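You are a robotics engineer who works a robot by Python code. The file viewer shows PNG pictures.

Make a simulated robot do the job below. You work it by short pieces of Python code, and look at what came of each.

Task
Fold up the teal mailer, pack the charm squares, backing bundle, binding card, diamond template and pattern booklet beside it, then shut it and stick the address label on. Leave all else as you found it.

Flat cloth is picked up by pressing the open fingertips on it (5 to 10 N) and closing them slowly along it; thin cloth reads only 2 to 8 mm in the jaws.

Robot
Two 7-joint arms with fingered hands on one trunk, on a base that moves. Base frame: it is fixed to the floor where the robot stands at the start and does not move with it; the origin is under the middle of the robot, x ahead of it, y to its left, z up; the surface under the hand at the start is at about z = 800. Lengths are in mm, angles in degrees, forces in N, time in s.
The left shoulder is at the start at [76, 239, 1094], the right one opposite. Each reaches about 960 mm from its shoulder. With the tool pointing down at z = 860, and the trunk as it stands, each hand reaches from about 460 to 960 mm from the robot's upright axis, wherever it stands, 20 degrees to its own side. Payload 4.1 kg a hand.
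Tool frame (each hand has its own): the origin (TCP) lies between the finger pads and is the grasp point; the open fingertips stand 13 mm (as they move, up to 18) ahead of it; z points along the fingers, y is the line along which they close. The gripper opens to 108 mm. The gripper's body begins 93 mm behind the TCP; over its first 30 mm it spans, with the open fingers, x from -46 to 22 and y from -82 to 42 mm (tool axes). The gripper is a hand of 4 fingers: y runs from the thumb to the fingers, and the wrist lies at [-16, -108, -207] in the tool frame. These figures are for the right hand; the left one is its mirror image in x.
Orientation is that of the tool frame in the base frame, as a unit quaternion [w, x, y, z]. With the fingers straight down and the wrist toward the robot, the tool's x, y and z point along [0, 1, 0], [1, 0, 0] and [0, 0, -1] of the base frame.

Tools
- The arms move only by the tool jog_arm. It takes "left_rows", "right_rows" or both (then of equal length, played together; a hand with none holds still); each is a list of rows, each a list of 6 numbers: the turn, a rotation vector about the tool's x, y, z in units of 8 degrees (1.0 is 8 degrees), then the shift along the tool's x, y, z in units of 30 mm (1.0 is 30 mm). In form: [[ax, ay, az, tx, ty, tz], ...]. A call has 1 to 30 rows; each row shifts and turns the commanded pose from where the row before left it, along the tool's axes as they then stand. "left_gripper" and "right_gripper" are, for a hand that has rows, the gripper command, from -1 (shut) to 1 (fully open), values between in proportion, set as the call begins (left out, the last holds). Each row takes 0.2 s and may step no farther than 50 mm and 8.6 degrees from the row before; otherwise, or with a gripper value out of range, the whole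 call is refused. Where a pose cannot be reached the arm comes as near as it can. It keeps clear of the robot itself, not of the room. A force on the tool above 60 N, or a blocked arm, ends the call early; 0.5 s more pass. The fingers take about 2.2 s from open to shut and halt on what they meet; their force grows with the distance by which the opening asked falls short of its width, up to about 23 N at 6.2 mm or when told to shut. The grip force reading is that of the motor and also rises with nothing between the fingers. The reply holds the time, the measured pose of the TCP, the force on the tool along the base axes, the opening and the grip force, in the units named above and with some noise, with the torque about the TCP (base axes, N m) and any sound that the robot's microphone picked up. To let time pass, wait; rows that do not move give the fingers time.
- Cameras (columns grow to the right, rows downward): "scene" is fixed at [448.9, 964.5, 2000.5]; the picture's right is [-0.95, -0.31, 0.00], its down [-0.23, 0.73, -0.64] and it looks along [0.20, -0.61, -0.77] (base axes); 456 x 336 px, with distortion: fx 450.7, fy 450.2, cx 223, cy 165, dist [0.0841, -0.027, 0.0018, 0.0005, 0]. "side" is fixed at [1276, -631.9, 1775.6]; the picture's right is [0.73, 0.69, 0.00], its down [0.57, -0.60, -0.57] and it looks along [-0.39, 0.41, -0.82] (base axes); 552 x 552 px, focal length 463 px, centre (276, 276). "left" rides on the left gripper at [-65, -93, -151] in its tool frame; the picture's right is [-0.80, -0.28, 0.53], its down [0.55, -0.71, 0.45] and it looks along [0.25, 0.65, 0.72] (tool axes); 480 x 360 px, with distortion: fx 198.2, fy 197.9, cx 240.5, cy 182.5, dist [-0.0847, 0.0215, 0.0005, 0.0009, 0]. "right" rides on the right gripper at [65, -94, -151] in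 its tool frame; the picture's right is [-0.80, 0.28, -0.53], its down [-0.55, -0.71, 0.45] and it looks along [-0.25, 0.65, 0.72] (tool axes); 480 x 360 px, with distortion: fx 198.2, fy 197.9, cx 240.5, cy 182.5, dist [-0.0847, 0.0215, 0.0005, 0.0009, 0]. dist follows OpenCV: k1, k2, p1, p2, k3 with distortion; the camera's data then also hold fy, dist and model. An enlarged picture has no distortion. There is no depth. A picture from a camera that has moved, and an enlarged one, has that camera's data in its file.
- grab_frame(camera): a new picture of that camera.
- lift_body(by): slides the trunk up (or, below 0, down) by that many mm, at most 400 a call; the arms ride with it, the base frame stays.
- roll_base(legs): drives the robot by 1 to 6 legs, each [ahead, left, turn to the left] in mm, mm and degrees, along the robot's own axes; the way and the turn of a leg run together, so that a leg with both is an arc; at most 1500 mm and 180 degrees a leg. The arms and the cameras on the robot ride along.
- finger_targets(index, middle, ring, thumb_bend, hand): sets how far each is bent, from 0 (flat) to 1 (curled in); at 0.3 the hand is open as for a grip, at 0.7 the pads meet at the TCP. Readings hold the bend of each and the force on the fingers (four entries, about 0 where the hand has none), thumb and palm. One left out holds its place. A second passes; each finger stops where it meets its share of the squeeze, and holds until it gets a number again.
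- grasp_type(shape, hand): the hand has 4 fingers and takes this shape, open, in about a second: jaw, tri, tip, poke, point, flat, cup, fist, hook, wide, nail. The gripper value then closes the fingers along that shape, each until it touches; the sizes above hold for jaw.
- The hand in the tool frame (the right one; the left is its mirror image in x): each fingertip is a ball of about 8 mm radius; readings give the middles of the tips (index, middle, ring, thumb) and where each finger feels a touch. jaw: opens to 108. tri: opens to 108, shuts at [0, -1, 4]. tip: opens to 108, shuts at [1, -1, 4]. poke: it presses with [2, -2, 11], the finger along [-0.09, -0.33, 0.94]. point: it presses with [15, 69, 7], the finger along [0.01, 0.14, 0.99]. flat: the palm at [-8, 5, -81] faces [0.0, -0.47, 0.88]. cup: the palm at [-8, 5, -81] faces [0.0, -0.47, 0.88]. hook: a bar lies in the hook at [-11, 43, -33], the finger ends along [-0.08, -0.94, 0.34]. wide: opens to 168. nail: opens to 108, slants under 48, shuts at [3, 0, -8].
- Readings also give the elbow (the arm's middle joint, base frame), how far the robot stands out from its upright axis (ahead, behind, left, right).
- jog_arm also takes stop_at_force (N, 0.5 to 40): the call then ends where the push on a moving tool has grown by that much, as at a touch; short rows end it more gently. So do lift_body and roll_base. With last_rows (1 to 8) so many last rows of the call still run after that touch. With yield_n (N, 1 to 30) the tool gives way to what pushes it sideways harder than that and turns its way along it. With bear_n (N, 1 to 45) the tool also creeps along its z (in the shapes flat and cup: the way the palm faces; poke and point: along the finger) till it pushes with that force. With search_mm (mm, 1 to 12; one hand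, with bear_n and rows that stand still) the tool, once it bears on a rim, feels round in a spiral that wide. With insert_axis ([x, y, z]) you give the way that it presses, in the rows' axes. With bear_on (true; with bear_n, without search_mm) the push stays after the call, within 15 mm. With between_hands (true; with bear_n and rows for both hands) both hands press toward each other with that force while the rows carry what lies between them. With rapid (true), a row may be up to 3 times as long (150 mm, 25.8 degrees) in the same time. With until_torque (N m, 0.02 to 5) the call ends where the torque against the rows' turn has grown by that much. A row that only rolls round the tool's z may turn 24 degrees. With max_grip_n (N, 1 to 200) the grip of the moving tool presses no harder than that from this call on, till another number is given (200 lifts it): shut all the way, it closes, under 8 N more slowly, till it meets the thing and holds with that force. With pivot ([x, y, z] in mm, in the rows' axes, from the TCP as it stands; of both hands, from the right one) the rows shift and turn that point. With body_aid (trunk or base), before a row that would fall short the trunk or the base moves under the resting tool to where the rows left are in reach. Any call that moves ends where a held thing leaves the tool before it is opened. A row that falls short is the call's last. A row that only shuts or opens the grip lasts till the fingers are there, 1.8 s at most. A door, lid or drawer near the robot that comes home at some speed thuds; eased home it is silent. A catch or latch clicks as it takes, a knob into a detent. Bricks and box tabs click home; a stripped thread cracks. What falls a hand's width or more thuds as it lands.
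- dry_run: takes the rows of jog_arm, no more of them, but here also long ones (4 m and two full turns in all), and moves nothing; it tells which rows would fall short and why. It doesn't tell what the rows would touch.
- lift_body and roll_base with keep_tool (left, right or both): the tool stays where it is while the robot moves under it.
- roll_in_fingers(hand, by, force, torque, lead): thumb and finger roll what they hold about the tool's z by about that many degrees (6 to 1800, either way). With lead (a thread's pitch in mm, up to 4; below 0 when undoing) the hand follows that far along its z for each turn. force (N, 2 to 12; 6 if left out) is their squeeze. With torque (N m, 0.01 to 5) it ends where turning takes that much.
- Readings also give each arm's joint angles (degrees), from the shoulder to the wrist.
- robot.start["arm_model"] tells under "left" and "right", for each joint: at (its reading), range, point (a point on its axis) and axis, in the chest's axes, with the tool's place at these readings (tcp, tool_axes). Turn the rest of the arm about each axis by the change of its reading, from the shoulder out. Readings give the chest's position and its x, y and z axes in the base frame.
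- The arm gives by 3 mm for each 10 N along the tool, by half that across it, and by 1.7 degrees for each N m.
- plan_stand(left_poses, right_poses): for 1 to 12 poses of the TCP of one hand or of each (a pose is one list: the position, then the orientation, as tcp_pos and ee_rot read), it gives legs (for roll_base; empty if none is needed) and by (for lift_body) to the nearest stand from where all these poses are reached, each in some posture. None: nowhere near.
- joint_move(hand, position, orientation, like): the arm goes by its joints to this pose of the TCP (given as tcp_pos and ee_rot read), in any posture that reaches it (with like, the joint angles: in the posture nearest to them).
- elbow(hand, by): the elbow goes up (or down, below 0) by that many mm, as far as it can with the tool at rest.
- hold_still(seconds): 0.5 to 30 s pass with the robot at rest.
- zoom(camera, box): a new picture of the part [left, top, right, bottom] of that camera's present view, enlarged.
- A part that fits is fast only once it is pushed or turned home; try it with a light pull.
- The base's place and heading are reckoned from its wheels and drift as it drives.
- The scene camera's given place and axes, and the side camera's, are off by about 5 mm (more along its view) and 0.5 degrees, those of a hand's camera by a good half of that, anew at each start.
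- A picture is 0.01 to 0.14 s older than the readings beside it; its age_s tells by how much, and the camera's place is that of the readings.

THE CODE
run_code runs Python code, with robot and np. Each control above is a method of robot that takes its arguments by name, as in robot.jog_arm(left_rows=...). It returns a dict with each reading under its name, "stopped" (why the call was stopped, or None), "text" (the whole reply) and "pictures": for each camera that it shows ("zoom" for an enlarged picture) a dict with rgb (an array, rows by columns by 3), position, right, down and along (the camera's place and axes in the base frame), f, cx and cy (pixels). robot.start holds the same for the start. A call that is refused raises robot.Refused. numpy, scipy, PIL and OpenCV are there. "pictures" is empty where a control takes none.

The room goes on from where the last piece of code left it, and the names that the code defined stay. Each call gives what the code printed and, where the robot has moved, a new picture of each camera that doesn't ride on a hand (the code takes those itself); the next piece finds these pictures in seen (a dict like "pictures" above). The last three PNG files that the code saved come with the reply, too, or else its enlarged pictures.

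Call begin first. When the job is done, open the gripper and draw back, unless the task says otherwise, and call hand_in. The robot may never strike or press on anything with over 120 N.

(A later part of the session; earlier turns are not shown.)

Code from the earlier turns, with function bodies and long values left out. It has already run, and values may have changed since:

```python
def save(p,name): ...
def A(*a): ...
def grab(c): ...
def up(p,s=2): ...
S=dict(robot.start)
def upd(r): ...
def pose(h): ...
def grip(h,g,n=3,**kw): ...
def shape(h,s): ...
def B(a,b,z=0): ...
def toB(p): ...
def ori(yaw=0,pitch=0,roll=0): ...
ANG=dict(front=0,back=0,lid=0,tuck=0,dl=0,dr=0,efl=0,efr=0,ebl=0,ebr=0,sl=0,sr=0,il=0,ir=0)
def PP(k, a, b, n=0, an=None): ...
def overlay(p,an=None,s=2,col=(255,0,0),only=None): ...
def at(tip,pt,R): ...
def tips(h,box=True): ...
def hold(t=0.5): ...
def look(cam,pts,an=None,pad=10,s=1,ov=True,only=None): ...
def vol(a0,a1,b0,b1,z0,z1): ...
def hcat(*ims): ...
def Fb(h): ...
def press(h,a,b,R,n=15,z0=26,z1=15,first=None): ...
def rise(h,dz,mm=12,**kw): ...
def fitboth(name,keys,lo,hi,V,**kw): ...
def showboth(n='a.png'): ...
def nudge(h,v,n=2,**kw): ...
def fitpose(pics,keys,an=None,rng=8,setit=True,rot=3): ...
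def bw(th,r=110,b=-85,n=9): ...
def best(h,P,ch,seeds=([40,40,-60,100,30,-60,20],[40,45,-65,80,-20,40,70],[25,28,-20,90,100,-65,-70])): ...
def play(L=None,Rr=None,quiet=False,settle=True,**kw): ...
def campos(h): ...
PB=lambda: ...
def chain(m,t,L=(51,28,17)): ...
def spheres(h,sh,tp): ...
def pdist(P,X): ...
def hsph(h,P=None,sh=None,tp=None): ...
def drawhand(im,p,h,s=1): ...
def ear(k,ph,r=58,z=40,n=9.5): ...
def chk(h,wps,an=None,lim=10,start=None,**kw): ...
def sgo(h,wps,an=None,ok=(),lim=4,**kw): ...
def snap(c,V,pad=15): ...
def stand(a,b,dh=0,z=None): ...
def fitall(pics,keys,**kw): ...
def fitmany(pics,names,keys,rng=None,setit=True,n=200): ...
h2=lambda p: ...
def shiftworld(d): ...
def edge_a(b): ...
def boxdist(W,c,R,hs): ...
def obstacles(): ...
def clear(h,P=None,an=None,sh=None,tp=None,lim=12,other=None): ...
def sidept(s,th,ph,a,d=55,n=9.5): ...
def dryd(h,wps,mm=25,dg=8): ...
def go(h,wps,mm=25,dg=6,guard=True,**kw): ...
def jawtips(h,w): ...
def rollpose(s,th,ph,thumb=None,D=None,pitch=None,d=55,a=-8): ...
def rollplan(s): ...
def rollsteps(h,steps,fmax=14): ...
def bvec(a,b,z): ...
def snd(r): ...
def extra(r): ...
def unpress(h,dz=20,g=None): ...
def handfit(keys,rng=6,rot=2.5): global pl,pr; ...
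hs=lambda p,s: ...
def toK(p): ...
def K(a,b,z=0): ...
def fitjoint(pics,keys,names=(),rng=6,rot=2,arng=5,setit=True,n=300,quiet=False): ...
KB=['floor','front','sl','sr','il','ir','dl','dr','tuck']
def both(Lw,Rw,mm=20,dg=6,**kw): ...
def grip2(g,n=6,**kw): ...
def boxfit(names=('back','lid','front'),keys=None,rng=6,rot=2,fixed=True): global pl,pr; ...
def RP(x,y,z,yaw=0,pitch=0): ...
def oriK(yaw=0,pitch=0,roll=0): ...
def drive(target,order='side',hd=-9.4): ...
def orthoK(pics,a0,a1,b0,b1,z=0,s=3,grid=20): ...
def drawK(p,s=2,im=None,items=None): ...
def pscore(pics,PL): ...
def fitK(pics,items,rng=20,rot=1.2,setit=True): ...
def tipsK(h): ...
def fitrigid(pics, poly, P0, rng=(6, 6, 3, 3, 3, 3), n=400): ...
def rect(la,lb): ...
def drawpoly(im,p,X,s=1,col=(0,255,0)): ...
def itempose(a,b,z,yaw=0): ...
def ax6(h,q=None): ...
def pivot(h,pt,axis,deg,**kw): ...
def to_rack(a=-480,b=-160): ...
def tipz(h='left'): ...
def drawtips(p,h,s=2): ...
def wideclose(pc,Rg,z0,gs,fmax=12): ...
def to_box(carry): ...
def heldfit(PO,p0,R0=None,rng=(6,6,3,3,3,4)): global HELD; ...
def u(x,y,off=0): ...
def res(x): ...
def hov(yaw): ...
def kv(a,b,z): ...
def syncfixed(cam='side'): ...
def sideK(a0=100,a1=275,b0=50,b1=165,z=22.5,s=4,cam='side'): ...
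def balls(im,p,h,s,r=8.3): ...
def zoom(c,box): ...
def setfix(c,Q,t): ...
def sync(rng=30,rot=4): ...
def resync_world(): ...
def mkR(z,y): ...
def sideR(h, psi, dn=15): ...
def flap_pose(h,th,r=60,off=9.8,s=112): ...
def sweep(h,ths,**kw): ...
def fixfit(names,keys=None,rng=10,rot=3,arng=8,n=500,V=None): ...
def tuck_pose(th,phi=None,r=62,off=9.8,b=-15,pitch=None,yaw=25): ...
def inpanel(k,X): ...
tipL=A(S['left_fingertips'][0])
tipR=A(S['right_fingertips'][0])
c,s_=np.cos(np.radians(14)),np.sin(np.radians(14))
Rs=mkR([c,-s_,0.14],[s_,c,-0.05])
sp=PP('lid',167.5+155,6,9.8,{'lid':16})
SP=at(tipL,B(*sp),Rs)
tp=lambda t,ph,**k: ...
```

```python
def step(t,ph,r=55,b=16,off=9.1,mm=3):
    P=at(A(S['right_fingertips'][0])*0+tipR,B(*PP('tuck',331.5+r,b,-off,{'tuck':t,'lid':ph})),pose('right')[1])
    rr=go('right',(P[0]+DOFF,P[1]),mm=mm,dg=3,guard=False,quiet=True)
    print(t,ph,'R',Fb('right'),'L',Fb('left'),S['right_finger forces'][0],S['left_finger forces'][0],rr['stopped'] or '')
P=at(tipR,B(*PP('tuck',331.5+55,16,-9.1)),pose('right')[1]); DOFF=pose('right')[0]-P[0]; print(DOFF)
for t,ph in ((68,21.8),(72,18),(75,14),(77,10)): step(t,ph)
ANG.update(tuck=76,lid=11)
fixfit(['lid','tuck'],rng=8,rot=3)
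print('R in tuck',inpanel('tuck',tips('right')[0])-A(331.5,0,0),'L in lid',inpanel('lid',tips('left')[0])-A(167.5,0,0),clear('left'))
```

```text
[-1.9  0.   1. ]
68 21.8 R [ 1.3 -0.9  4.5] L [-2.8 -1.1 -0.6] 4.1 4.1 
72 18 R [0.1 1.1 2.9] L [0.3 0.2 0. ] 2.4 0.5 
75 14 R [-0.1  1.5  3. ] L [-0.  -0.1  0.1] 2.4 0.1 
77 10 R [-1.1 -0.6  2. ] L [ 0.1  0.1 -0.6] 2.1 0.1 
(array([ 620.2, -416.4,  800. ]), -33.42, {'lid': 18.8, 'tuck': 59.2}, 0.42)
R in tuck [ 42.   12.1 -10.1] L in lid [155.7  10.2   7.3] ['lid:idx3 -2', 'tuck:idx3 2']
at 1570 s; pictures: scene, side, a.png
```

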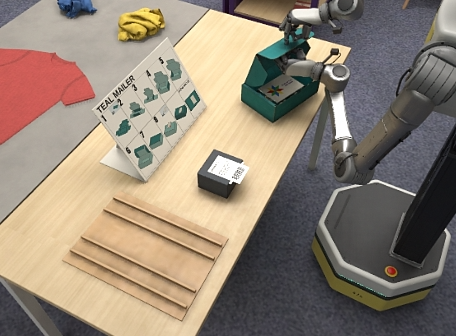

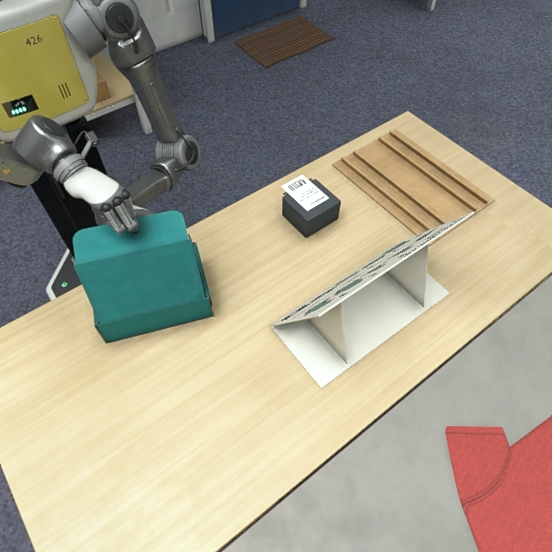

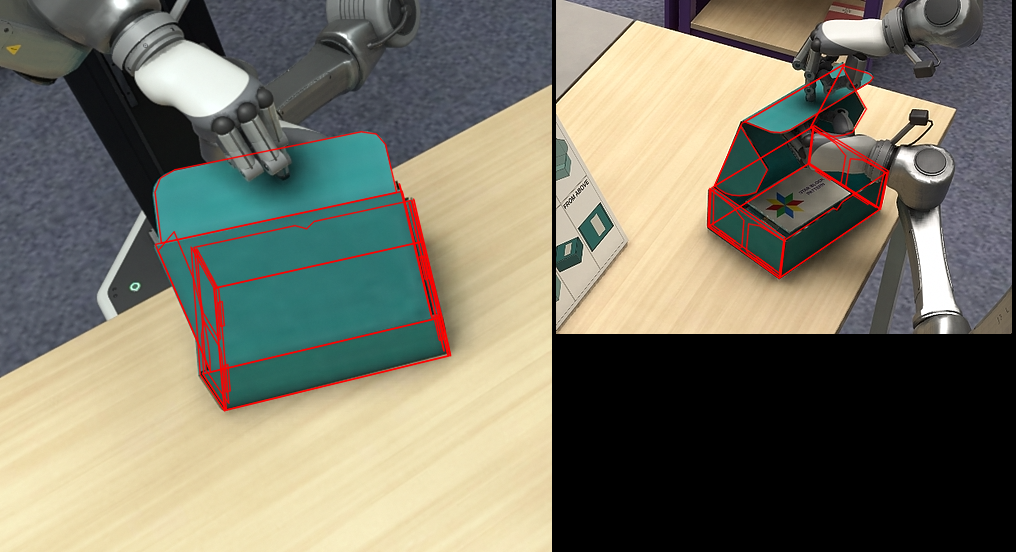

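```python
p,R=pose('right'); go('right',(p+bvec(12,0,45),R),mm=6,quiet=True)
p,R=pose('left'); go('left',(p+bvec(-110,25,-10),R),mm=15,quiet=True)
ANG.update(tuck=42,lid=12)
fixfit(['lid','tuck'],rng=4,rot=2)
print(S['left_joint angles'],S['right_joint angles'],toB(S['chest position']))
```

```text
(array([ 620.5, -416.6,  800. ]), -33.36, {'lid': 11.8, 'tuck': 43.4}, 0.41)
[-2.9, 17.5, -51.4, 120.8, -77.2, -58.5, 171.9] [116.9, 45.1, -121.8, 135.7, 18.8, -66.5, 131.0] [-523.8 -187.1  433.5]
at 1576 s; pictures: scene, side, a.png
```

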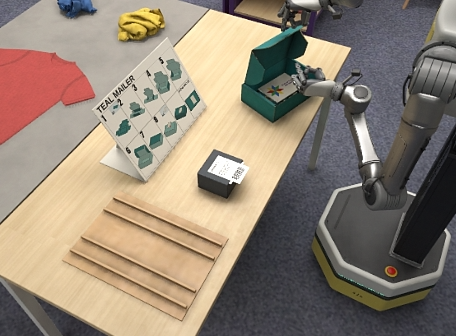

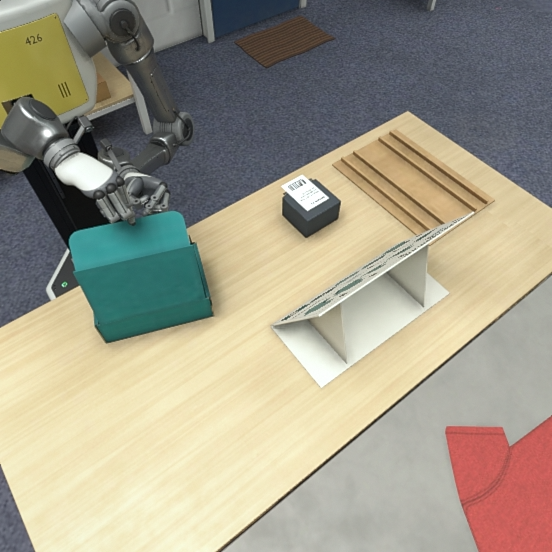

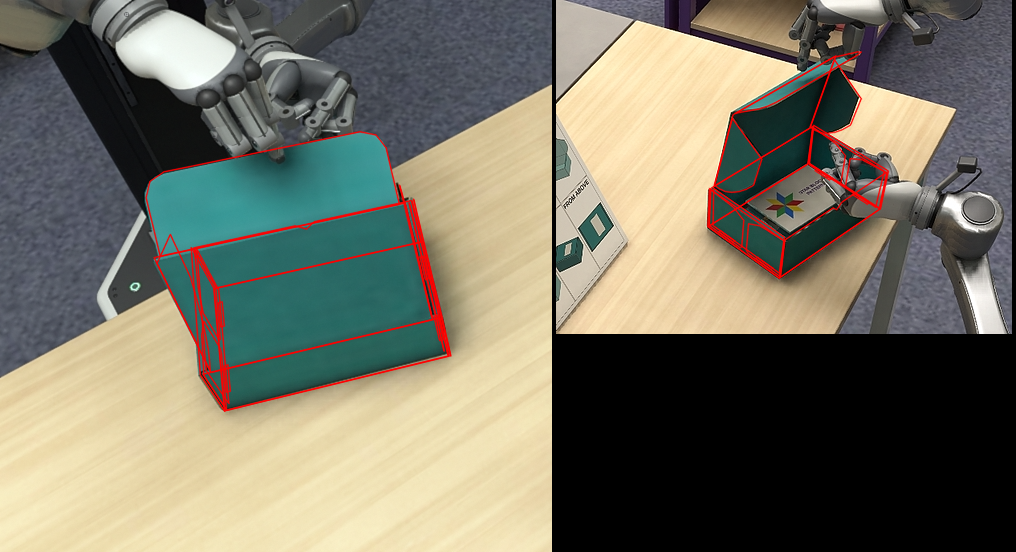

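```python
tipR=A(S['right_fingertips'][0])
Rb=mkR([-0.36,0.55,-0.75],[0.93,0.3,0.])
BS=at(tipR,B(95.5,-98,55),Rb)
RW=[(B(20,-60,345),ori(36,20)),(B(40,-220,300),ori(75,20)),at(tipR,B(115,-170,130),Rb),at(tipR,B(108,-100,58),Rb),BS]
print(chk('right',RW),dryd('right',RW))
LW=[(B(-110,110,260),mkR([0.75,-0.3,-0.5],[0.6,0.55,0.55])),(B(-70,40,350),ori(0,15))]
print(chk('left',LW,other=hsph('right',BS)),dryd('left',LW+[(B(20,-75,320),ori(0,-25)),(B(-40,-75,140),ori(0,22))]))
for th,ph in((106,55),(106,63),(106,67)):
    an={'tuck':th,'lid':ph}; T_=PP('tuck',331.5+53,0,-9.5,an); F_=PP('lid',331.5-55,0,-9.5,an); d=F_-T_
    print(T_,F_,np.linalg.norm(d),np.degrees(np.arctan2(d[2],d[0])),PP('tuck',407,0,-1.2,an))
```

```text
{'back:th2': -8.0, 'sr:th2': -8.0, 'lid:th2': -5.0, 'dr:th2': -3.0, 'ebr:th2': -5.0, 'ir:th2': -5.0} every row is in reach
{} left hand would fall short: row 9, 10, 11, 12, 13, 14, 15, 16, 17, 18, 19, 20, 21 (row 9: joint 4 at its end (1 is at the shoulder); short by 17.0 mm and 7.0 degrees; another posture of the arm reaches the last pose; with body_aid the robot looks for a place from which the rows are in reach)
[-76.1   0.  131.2] [  0.7   0.  154.5] 80.18600724800613 16.858617050942726 [-75.6   0.  107.3]
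[-81.1   0.  108.4] [ -8.3   0.  142.1] 80.1860072480061 24.858617050942755 [-77.2   0.   84.8]
[-82.4   0.   96.8] [-12.1   0.  135.5] 80.18600724800616 28.858617050942737 [-76.9   0.   73.5]
at 1576 s; pictures: scene, side
```

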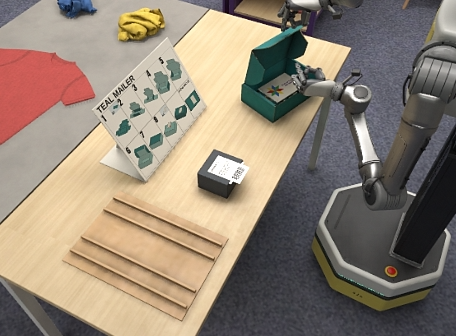

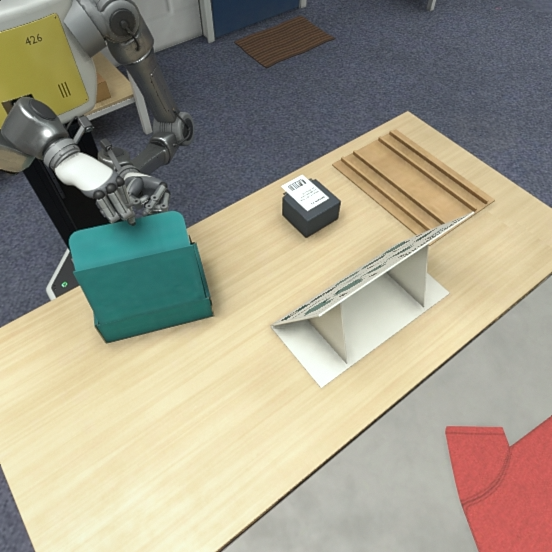

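```python
sgo('right',RW[:2],mm=20,dg=7,quiet=True)
r=upd(robot.roll_base(legs=[[-60,0,0]])); hold(0.5); print(S['robot x, y, heading'],toB(pose('left')[0]),toB(pose('right')[0]))
for Rb in (ori(90,20,25),ori(90,30,25),ori(100,25,25)):
    BS=at(tipR,B(95.5,-98,55),Rb)
    RW=[at(tipR,B(112,-170,150),Rb),at(tipR,B(110,-100,60),Rb),BS]
    print(chk('right',RW),dryd('right',RW))
for LW in ([(B(-90,140,260),mkR([0.75,-0.3,-0.5],[0.6,0.55,0.55])),(B(-40,150,330),ori(-25,15)),(B(-20,0,350),ori(0,-10))],
           [(B(-60,200,240),ori(-45,45)),(B(-30,150,335),ori(-25,10)),(B(-20,0,350),ori(0,-10))]):
    print(chk('left',LW,other=hsph('right',BS)),dryd('left',LW+[(B(20,-75,320),ori(0,-25)),(B(-40,-75,140),ori(0,22)),(B(-50,-75,110),ori(0,28))]))
```

```text
[19.0, -270.1, -14.1] [-141.6   15.3  216.7] [ -15.1 -238.9  298.2]
{'back:idx3': 2.0, 'lid:idx2': 10.0, 'ebr:th2': 7.0, 'sr:th2': 6.0} every row is in reach
{'back:idx3': 2.0, 'ebr:th2': 5.0, 'sr:th2': 4.0, 'ir:th2': 10.0} every row is in reach
{'back:idx3': 2.0, 'lid:idx2': 9.0} every row is in reach
{} every row is in reach
{} left hand would fall short: row 4, 17, 18, 19, 20, 21, 22, 23, 24, 25, 26, 27, 28, 29, 30 (row 4: joint 7 at its end (1 is at the shoulder); short by 16.0 mm and 9.0 degrees; another posture of the arm reaches the last pose; with body_aid the robot looks for a place from which the rows are in reach)
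at 1582 s; pictures: scene, side
```

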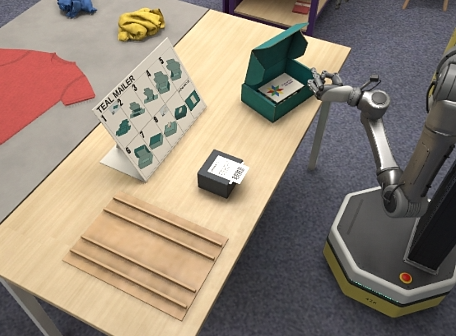

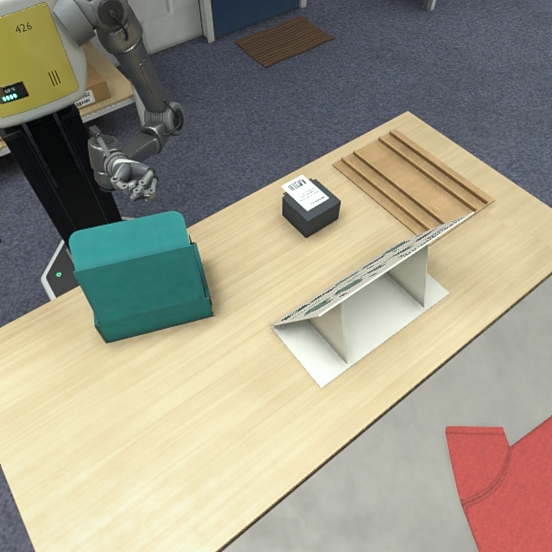

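```python
LW=[(B(-90,140,260),mkR([0.75,-0.3,-0.5],[0.6,0.55,0.55])),(B(-40,150,330),ori(-25,15)),(B(-20,0,350),ori(0,-10))]
sgo('left',LW[:2],mm=20,dg=7,quiet=True)
sgo('right',(B(20,-230,200),ori(85,10)),mm=20,dg=7,quiet=True)
shape('left','jaw'); grip('left',0.2,5); print(S['left_gripper_width'],S['left_fingertips'])
boxfit(names=('lid','tuck'),keys=KB+['lid','back'],rng=5,rot=1.5,fixed=False)
sync(6,1.5); resync_world()
Rb=ori(100,25,25); BS=at(tipR,B(95.5,-98,55),Rb)
sgo('right',[at(tipR,B(112,-170,150),Rb),at(tipR,B(108,-100,58),Rb)],mm=18,dg=6,quiet=True)
r=go('right',at(tipR,B(95,-98,55),Rb),mm=4,quiet=True); print(tips('right')[0],S['right_finger forces'])
```

```text
65.1 [[-9.0, 39.6, 3.9], [9.6, 39.6, 3.6], [27.0, 41.1, 0.5], [4.0, -39.5, 2.3]]
(array([ 622.1, -414.1,  800. ]), -33.61, {'lid': 9.2, 'tuck': 48.6}, 0.47)
side [5.1 0.9 0. ] -0.68 0.31
scene [-0.2  0.7  0. ] -1.9 0.43
[ 94.9 -99.   55.1] [0.9, 0.0, 0.0, 0.0, 0.0, 0.0]
at 1598 s; pictures: scene, side, a.png, b.png
```

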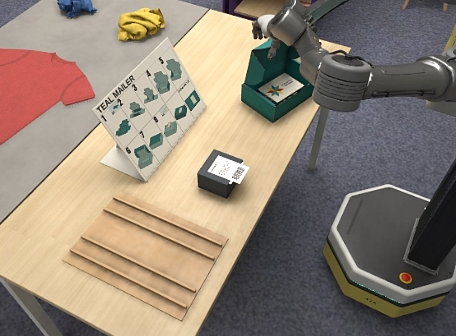

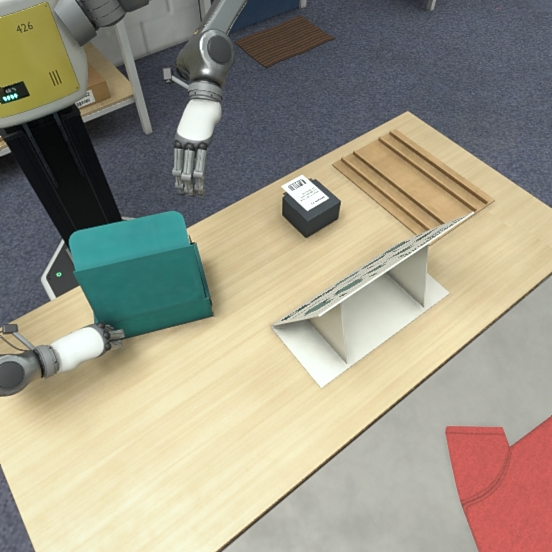

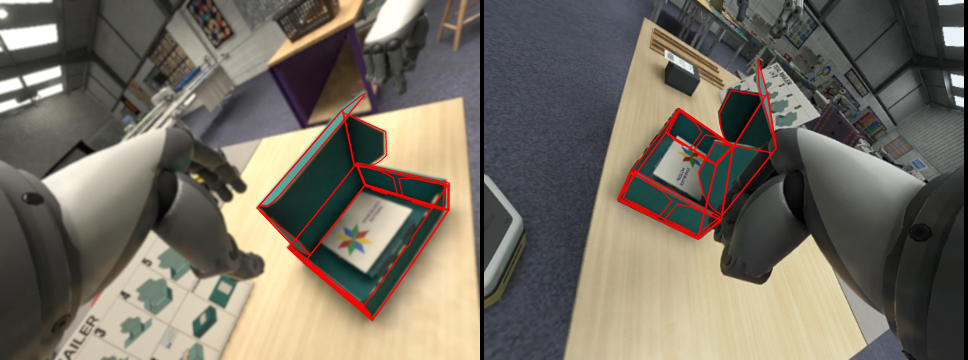

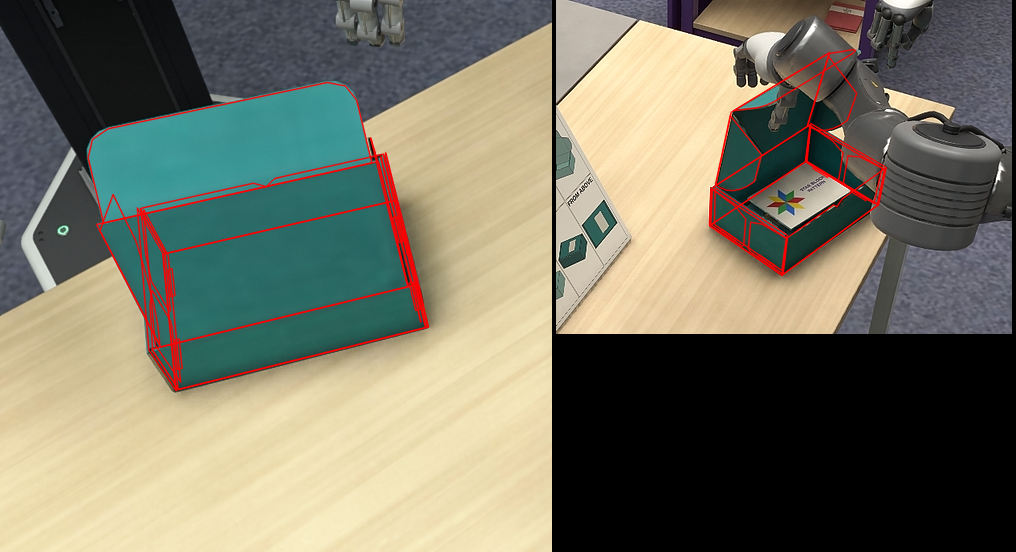

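```python
thL=A(S['left_fingertips'][3])
def thumb_pose(th,ph,r=58,off=9.3,b=-82,pitch=None):
    if pitch is None: pitch=np.interp(th+ph,[55,100,140,161,169,173],[-22,-8,6,17,25,29])
    return at(thL,B(*PP('tuck',331.5+r,b,-off,{'tuck':th,'lid':ph})),ori(0,pitch))
PATH=[(48,10),(58,16),(68,20),(80,25),(92,30),(100,40),(106,52),(106,63),(106,67)]
for th,ph in PATH: print(th,ph,clear('left',thumb_pose(th,ph,r=58 if ph<45 else 53),{'tuck':th,'lid':ph},other=hsph('right')))
P0=thumb_pose(36,7,r=62)
LW=[(B(-10,0,355),ori(0,-15)),(P0[0]+A(0,0,25),P0[1]),P0]
print(chk('left',LW),dryd('left',LW+[thumb_pose(*x) for x in PATH]))
sgo('left',LW,mm=18,dg=6,quiet=True)
def tstep(th,ph,mm=4,**k):
    r=go('left',thumb_pose(th,ph,**k),mm=mm,dg=3,guard=False,quiet=True)
    print(th,ph,'L',Fb('left'),S['left_finger forces'],'R',Fb('right'),S['right_finger forces'][0],r['stopped'] or '')
    return not(r['stopped'] or np.linalg.norm(Fb('left'))>9)
for x in PATH[:4]:
    if not tstep(*x,r=61): break
ANG.update(tuck=75,lid=27)
fixfit(['lid','tuck'],rng=4,rot=2)
print('thumb in tuck',inpanel('tuck',tips('left')[3])-A(331.5,0,0))
```

```text
48 10 ['tuck:th3 0']
58 16 ['tuck:th3 0']
68 20 ['lid:idx3 7', 'tuck:th3 0']
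80 25 ['lid:idx3 2', 'tuck:th3 0']
92 30 ['lid:idx3 -0', 'tuck:th3 0']
100 40 ['lid:idx3 -3', 'tuck:th3 0']
106 52 ['lid:idx3 -0', 'tuck:th3 0']
106 63 ['lid:idx3 -1', 'tuck:th3 0']
106 67 ['front:th3 4', 'lid:idx3 -1', 'tuck:th3 0']
{} every row is in reach
48 10 L [-0.5 -0.5  1. ] [0.0, 0.0, 0.0, 0.0, 0.5, 0.0] R [ 0.8 -0.4 -0.2] 0.3 
58 16 L [-0.4  0.1  1.4] [0.0, 0.0, 0.0, 0.0, 1.1, 0.0] R [ 0.1 -0.8 -0.1] 0.2 
68 20 L [-0.8 -0.4  2.8] [0.0, 0.0, 0.1, 0.0, 2.2, 0.1] R [0.3 0.3 0.1] 0.2 
80 25 L [-0.2  0.3  4.1] [0.0, 0.1, 0.0, 0.1, 3.2, 0.1] R [ 1.1  0.1 -0.3] 0.3 
(array([ 621. , -412.9,  800. ]), -34.71, {'lid': 30.1, 'tuck': 71.2}, 0.43)
thumb in tuck [ 44.5 -85.9  -9.1]
at 1612 s; pictures: scene, side, a.png
```

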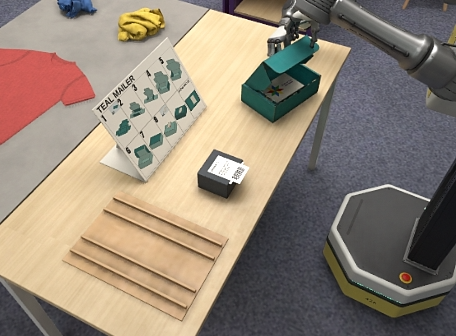

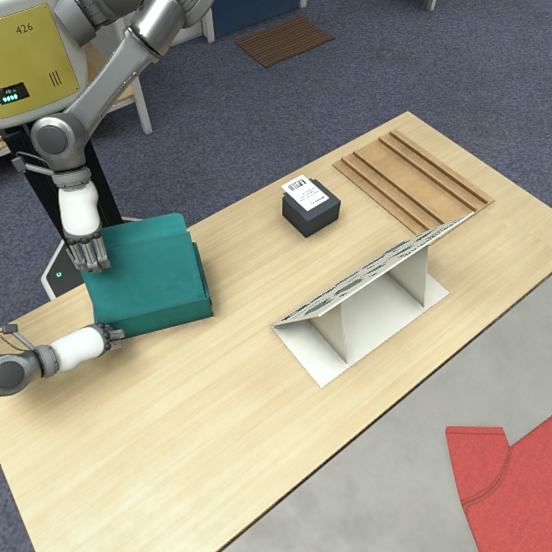

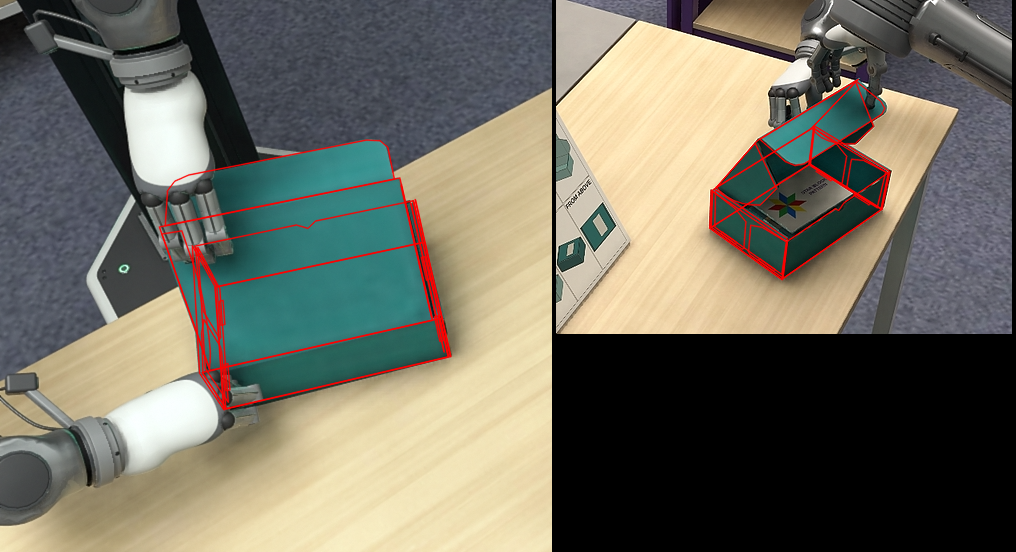

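```python
zl=snap('scene',[B(a,b,z) for a in(-40,100) for b in (100,135) for z in (60,190)],pad=3)
zs=snap('side',[B(a,b,z) for a in(-20,100) for b in (90,140) for z in (60,190)],pad=3)
zs2=snap('side',[B(a,b,z) for a in(-20,100) for b in (-90,-140) for z in (60,190)],pad=3)
save(hcat(up(zl,1.5),zs['rgb'],zs2['rgb']),'a.png')
pr=grab('right'); pl=grab('left'); save(hcat(up(pl,2),up(pr,2)),'b.png'); hold(2); print(Fb('left'),S['left_finger forces'],Fb('right'))
```

```text
[-0.7 -0.   2.2] [0.1, 0.1, 0.0, 0.0, 2.9, 0.1] [-0.   0.6 -0.8]
at 1614 s; pictures: scene, side, a.png, b.png
```

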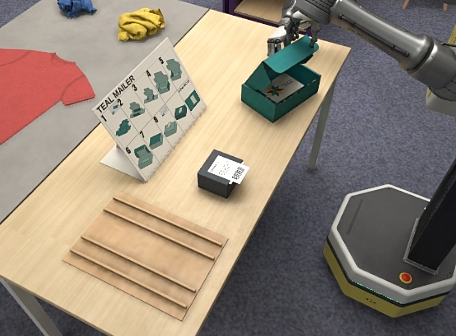

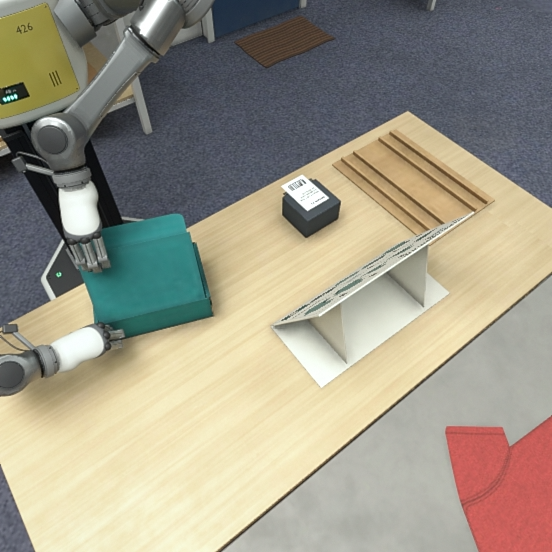

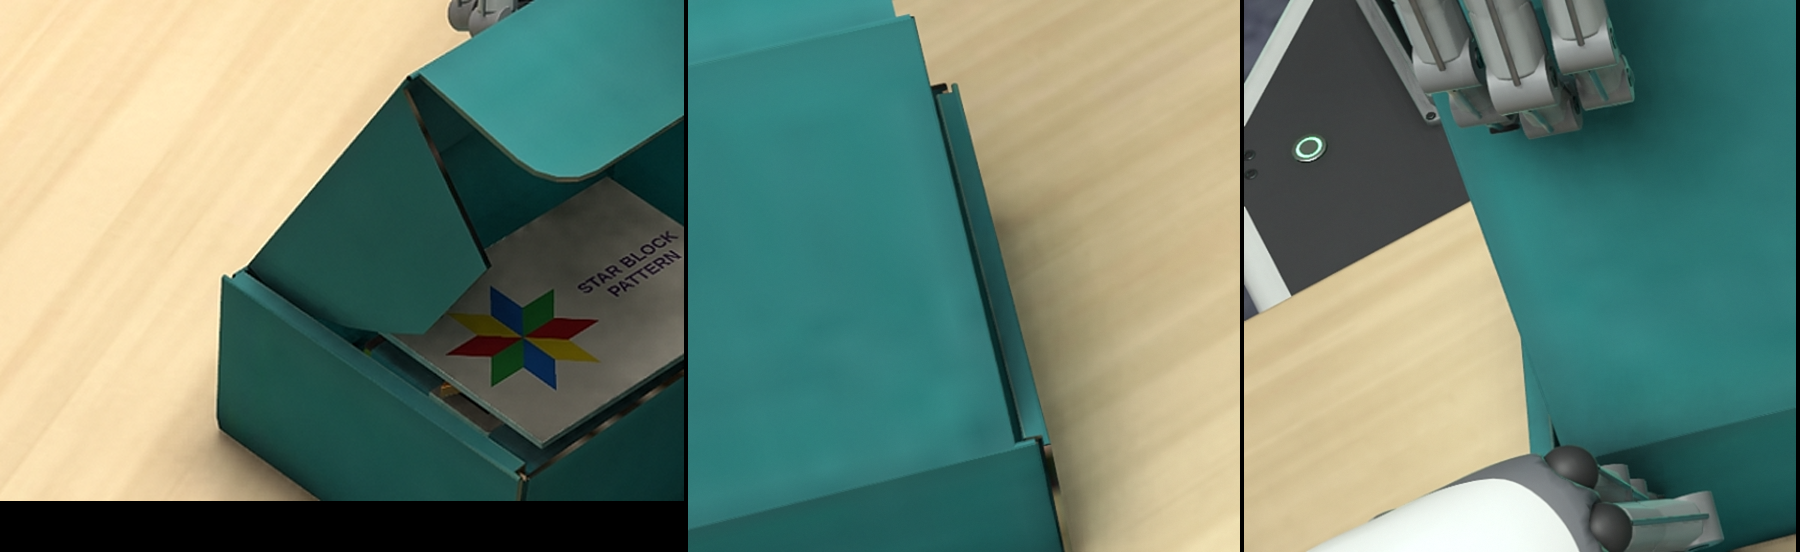

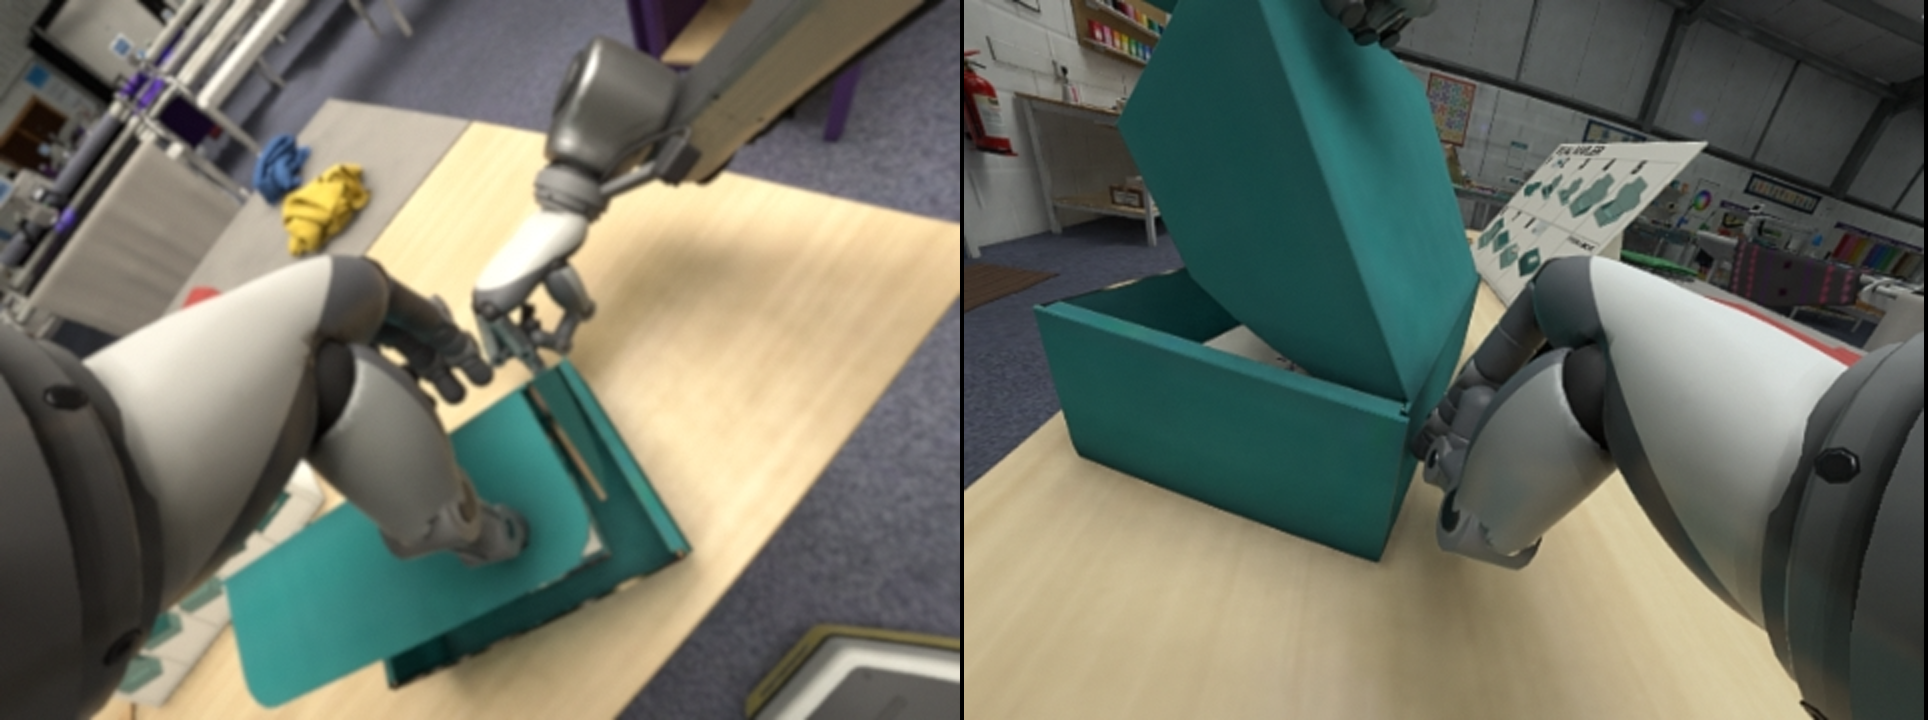

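```python
KL=['floor','front','back','sl','sr','dl','dr','tuck','lid']
def handfit(names=('lid','tuck'),rng=3,rot=1.2,arng=6,fixed=True):
    global pl,pr
    pl=grab('left');pr=grab('right'); pics=[pl,pr]
    if fixed:
        V=vol(-120,120,-160,160,0,0)+vol(-120,100,-140,140,200,260); look('side',V,ov=False);look('scene',V,ov=False); pics+=PB()
    fitjoint(pics,KL,list(names),rng=rng,rot=rot,arng=arng,n=300)
    save(hcat(overlay(pl,s=2),overlay(pr,s=2)),'a.png')
    if fixed: showboth('b.png')
    T_=tips('left'); print('thumb in tuck',inpanel('tuck',T_[3])-A(331.5,0,0),'idx in lid',inpanel('lid',T_[0])-A(167.5,0,0),'tuck tip',PP('tuck',407,0,-1.2))
handfit()
for x in ((86,28),(92,31),(98,35)):
    if not tstep(*x,r=59): break
ANG.update(tuck=90,lid=38)
handfit()
```

```text
(array([ 621.9, -413.6,  800. ]), -34.16, {'lid': 29.2, 'tuck': 72.9}, 0.35)
thumb in tuck [ 48.8 -84.5  -8.9] idx in lid [139.2 -96.8 -20.3] tuck tip [-69.6   0.  212.7]
86 28 L [-0.8 -1.7  2.6] [0.1, 0.0, 0.1, 0.1, 2.8, 0.0] R [-0.1 -0.6  0.2] 0.3 
92 31 L [-1.7 -1.5  2. ] [0.0, 0.0, 0.1, 0.0, 3.5, 0.0] R [-0.3  0.6 -0.5] 0.4 
98 35 L [-2.4  0.8  2.5] [0.0, 0.1, 0.0, 0.0, 3.2, 0.1] R [-0.8  0.3  1.2] 0.4 
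(array([ 623.2, -415.3,  800. ]), -33.74, {'lid': 40.4, 'tuck': 90.5}, 0.34)
thumb in tuck [ 47.5 -80.4  -5.8] idx in lid [121.8 -94.9 -15.8] tuck tip [-79.6   0.  160.6]
at 1619 s; pictures: scene, side, a.png, b.png
```

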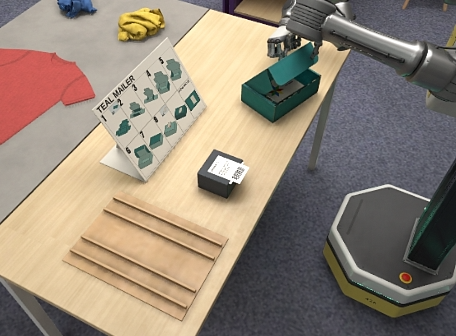

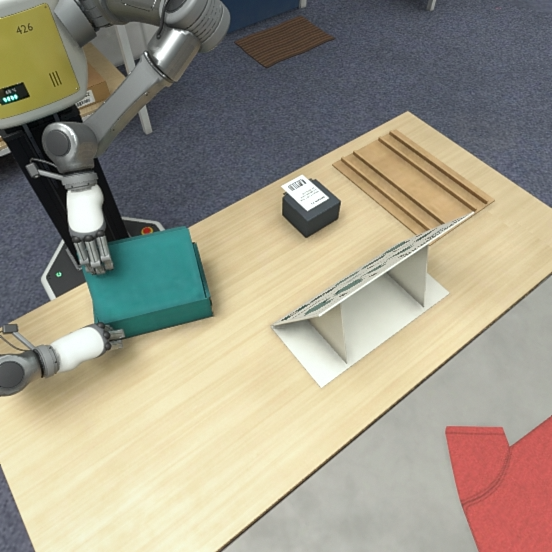

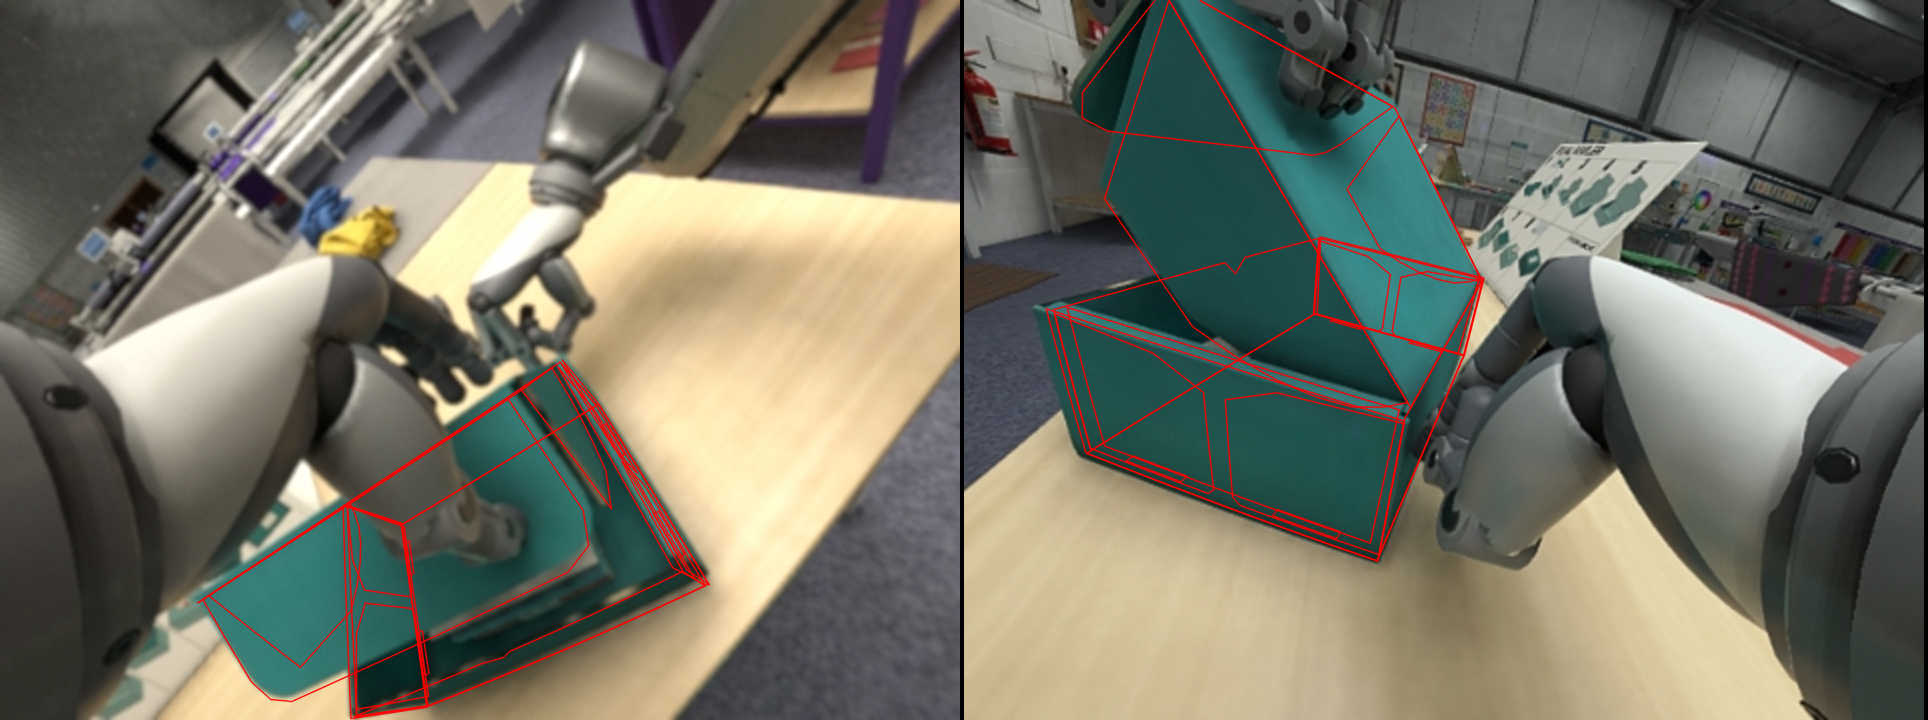

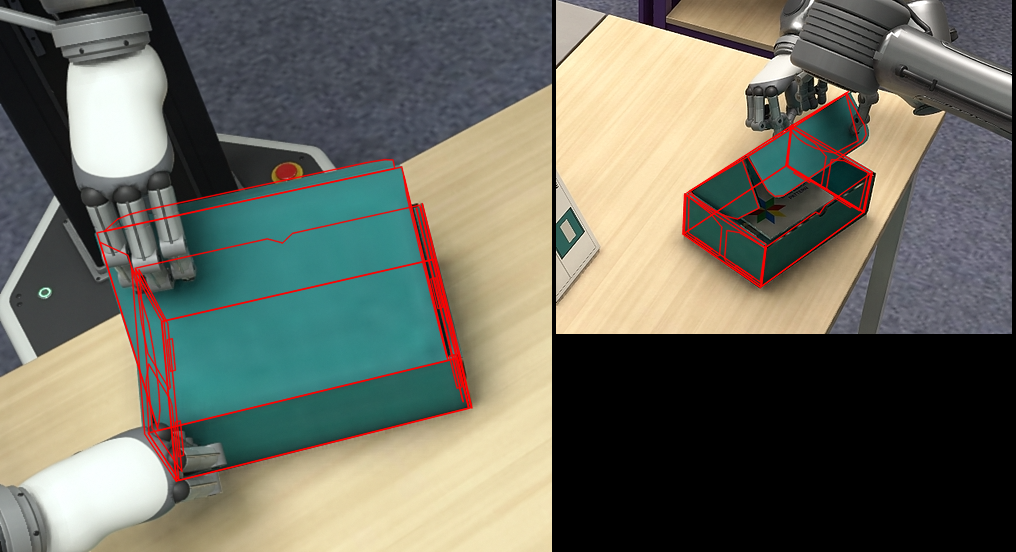

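```python
for x in ((103,40),(107,46),(109,52)):
    if not tstep(*x,r=57): break
ANG.update(tuck=104,lid=54)
handfit(names=('lid','tuck','front'))
```

```text
103 40 L [-2.3  0.4  3. ] [0.1, 0.0, 0.0, 0.1, 3.7, 0.1] R [ 0.1 -1.   0.8] 0.4 
107 46 L [-2.4  2.   2.3] [0.0, 0.0, 0.0, 0.0, 3.0, 0.0] R [ 2.5 -0.4 -0.2] 1.2 
109 52 L [-2.5 -0.9  1.8] [0.0, 0.1, 0.0, 0.0, 3.2, 0.0] R [ 1.4 -0.6  0.3] 1.2 
(array([ 621.7, -415.7,  800. ]), -33.87, {'lid': 56.6, 'tuck': 103.9, 'front': 90.6}, 0.31)
thumb in tuck [ 47.1 -81.3  -4.7] idx in lid [105.2 -94.5 -15.5] tuck tip [-78.7   0.  103.7]
at 1625 s; pictures: scene, side, a.png, b.png
```

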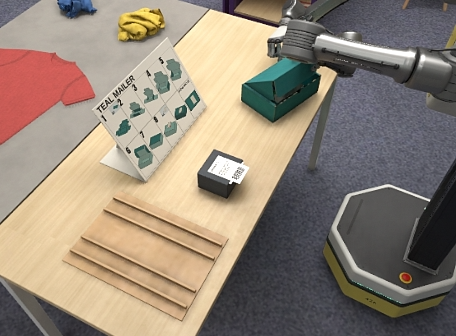

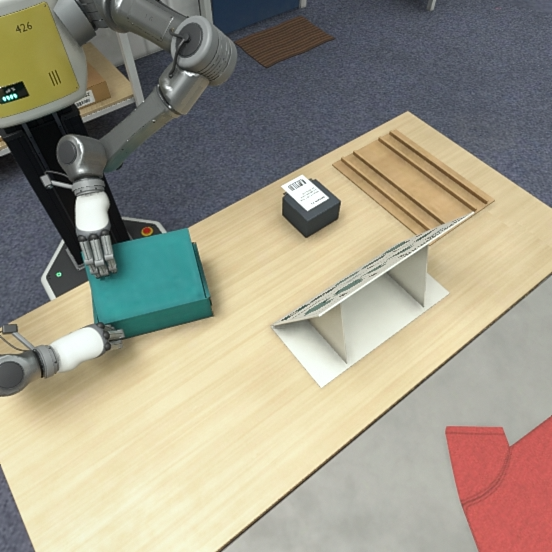

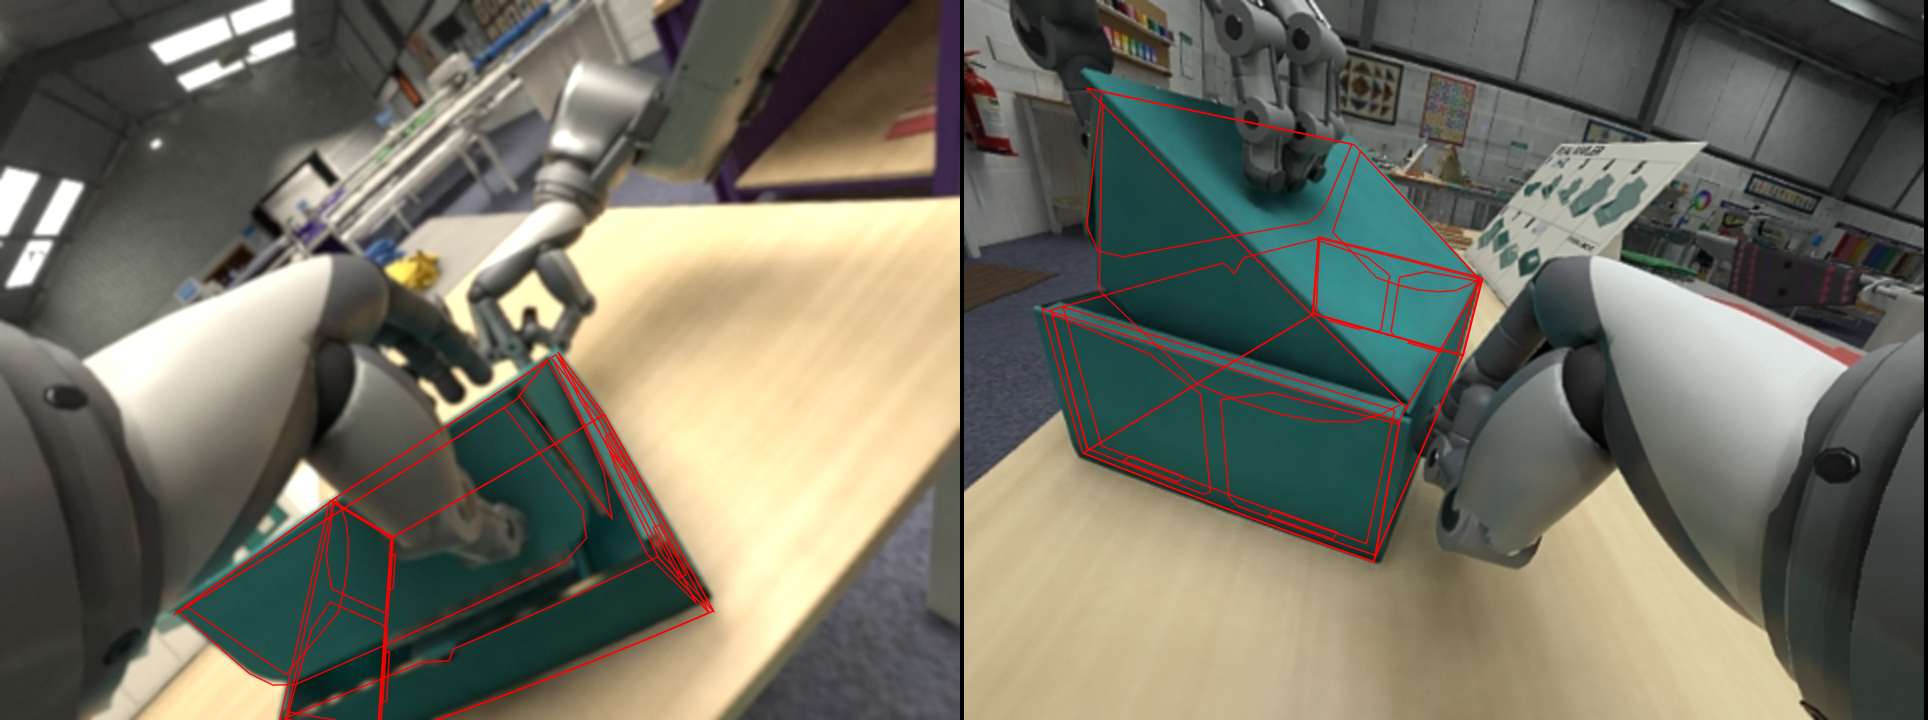

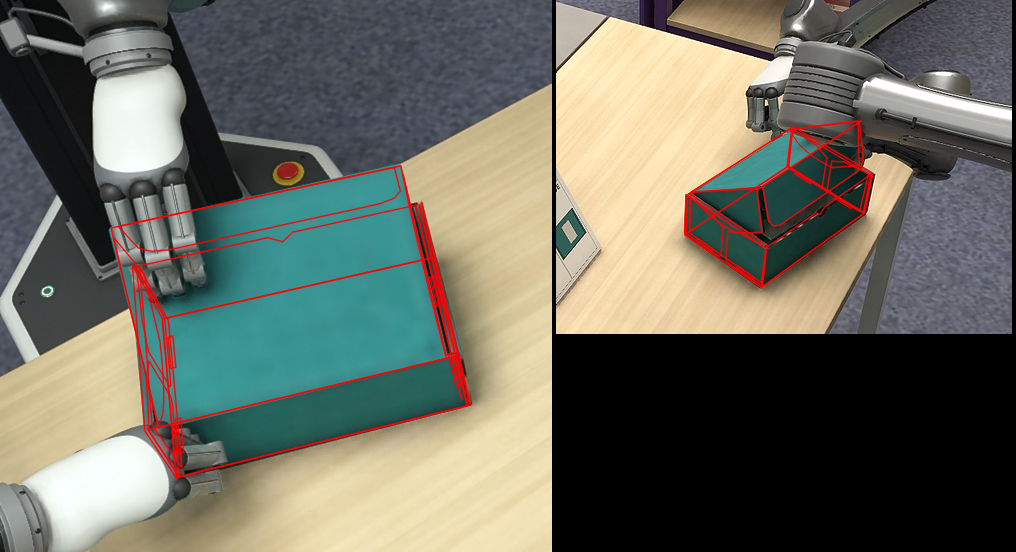

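```python
for x in ((109,57),(109,61),(109,65)):
    if not tstep(*x,r=56,mm=3): break
ANG.update(tuck=106,lid=66)
handfit(names=('lid','tuck'))
print(tips('left'))
z=snap('left',[B(a,b,z) for a in(-90,-60) for b in (-130,60) for z in (60,120)],pad=3); save(hcat(up(z,2),up(snap('scene',[B(a,b,z) for a in(-90,-40) for b in (-130,130) for z in (40,130)],pad=3),1.8)),'b.png')
```

```text
109 57 L [-2.4 -0.3  1.7] [0.0, 0.0, 0.1, 0.1, 2.3, 0.0] R [1.2 0.5 0.6] 1.1 
109 61 L [-1.7  0.3  0.1] [0.0, 0.1, 0.0, 0.1, 1.9, 0.1] R [0.9 0.3 0.4] 1.6 
109 65 L [-3.1 -0.8  1.2] [0.3, 0.1, 0.0, 0.0, 2.4, 0.0] R [ 0.6 -0.6 -0.3] 1.0 
(array([ 622.8, -416.2,  800. ]), -33.13, {'lid': 66.2, 'tuck': 104.8}, 0.31)
thumb in tuck [ 55.5 -81.   -9.3] idx in lid [109.1 -95.1  -7.6] tuck tip [-78.5   0.   76. ]
[[-12.3 -95.1 135.1]
 [-12.2 -76.5 135.4]
 [-12.2 -59.1 138.9]
 [-83.4 -81.   97. ]]
at 1630 s; pictures: scene, side, a.png, b.png
```

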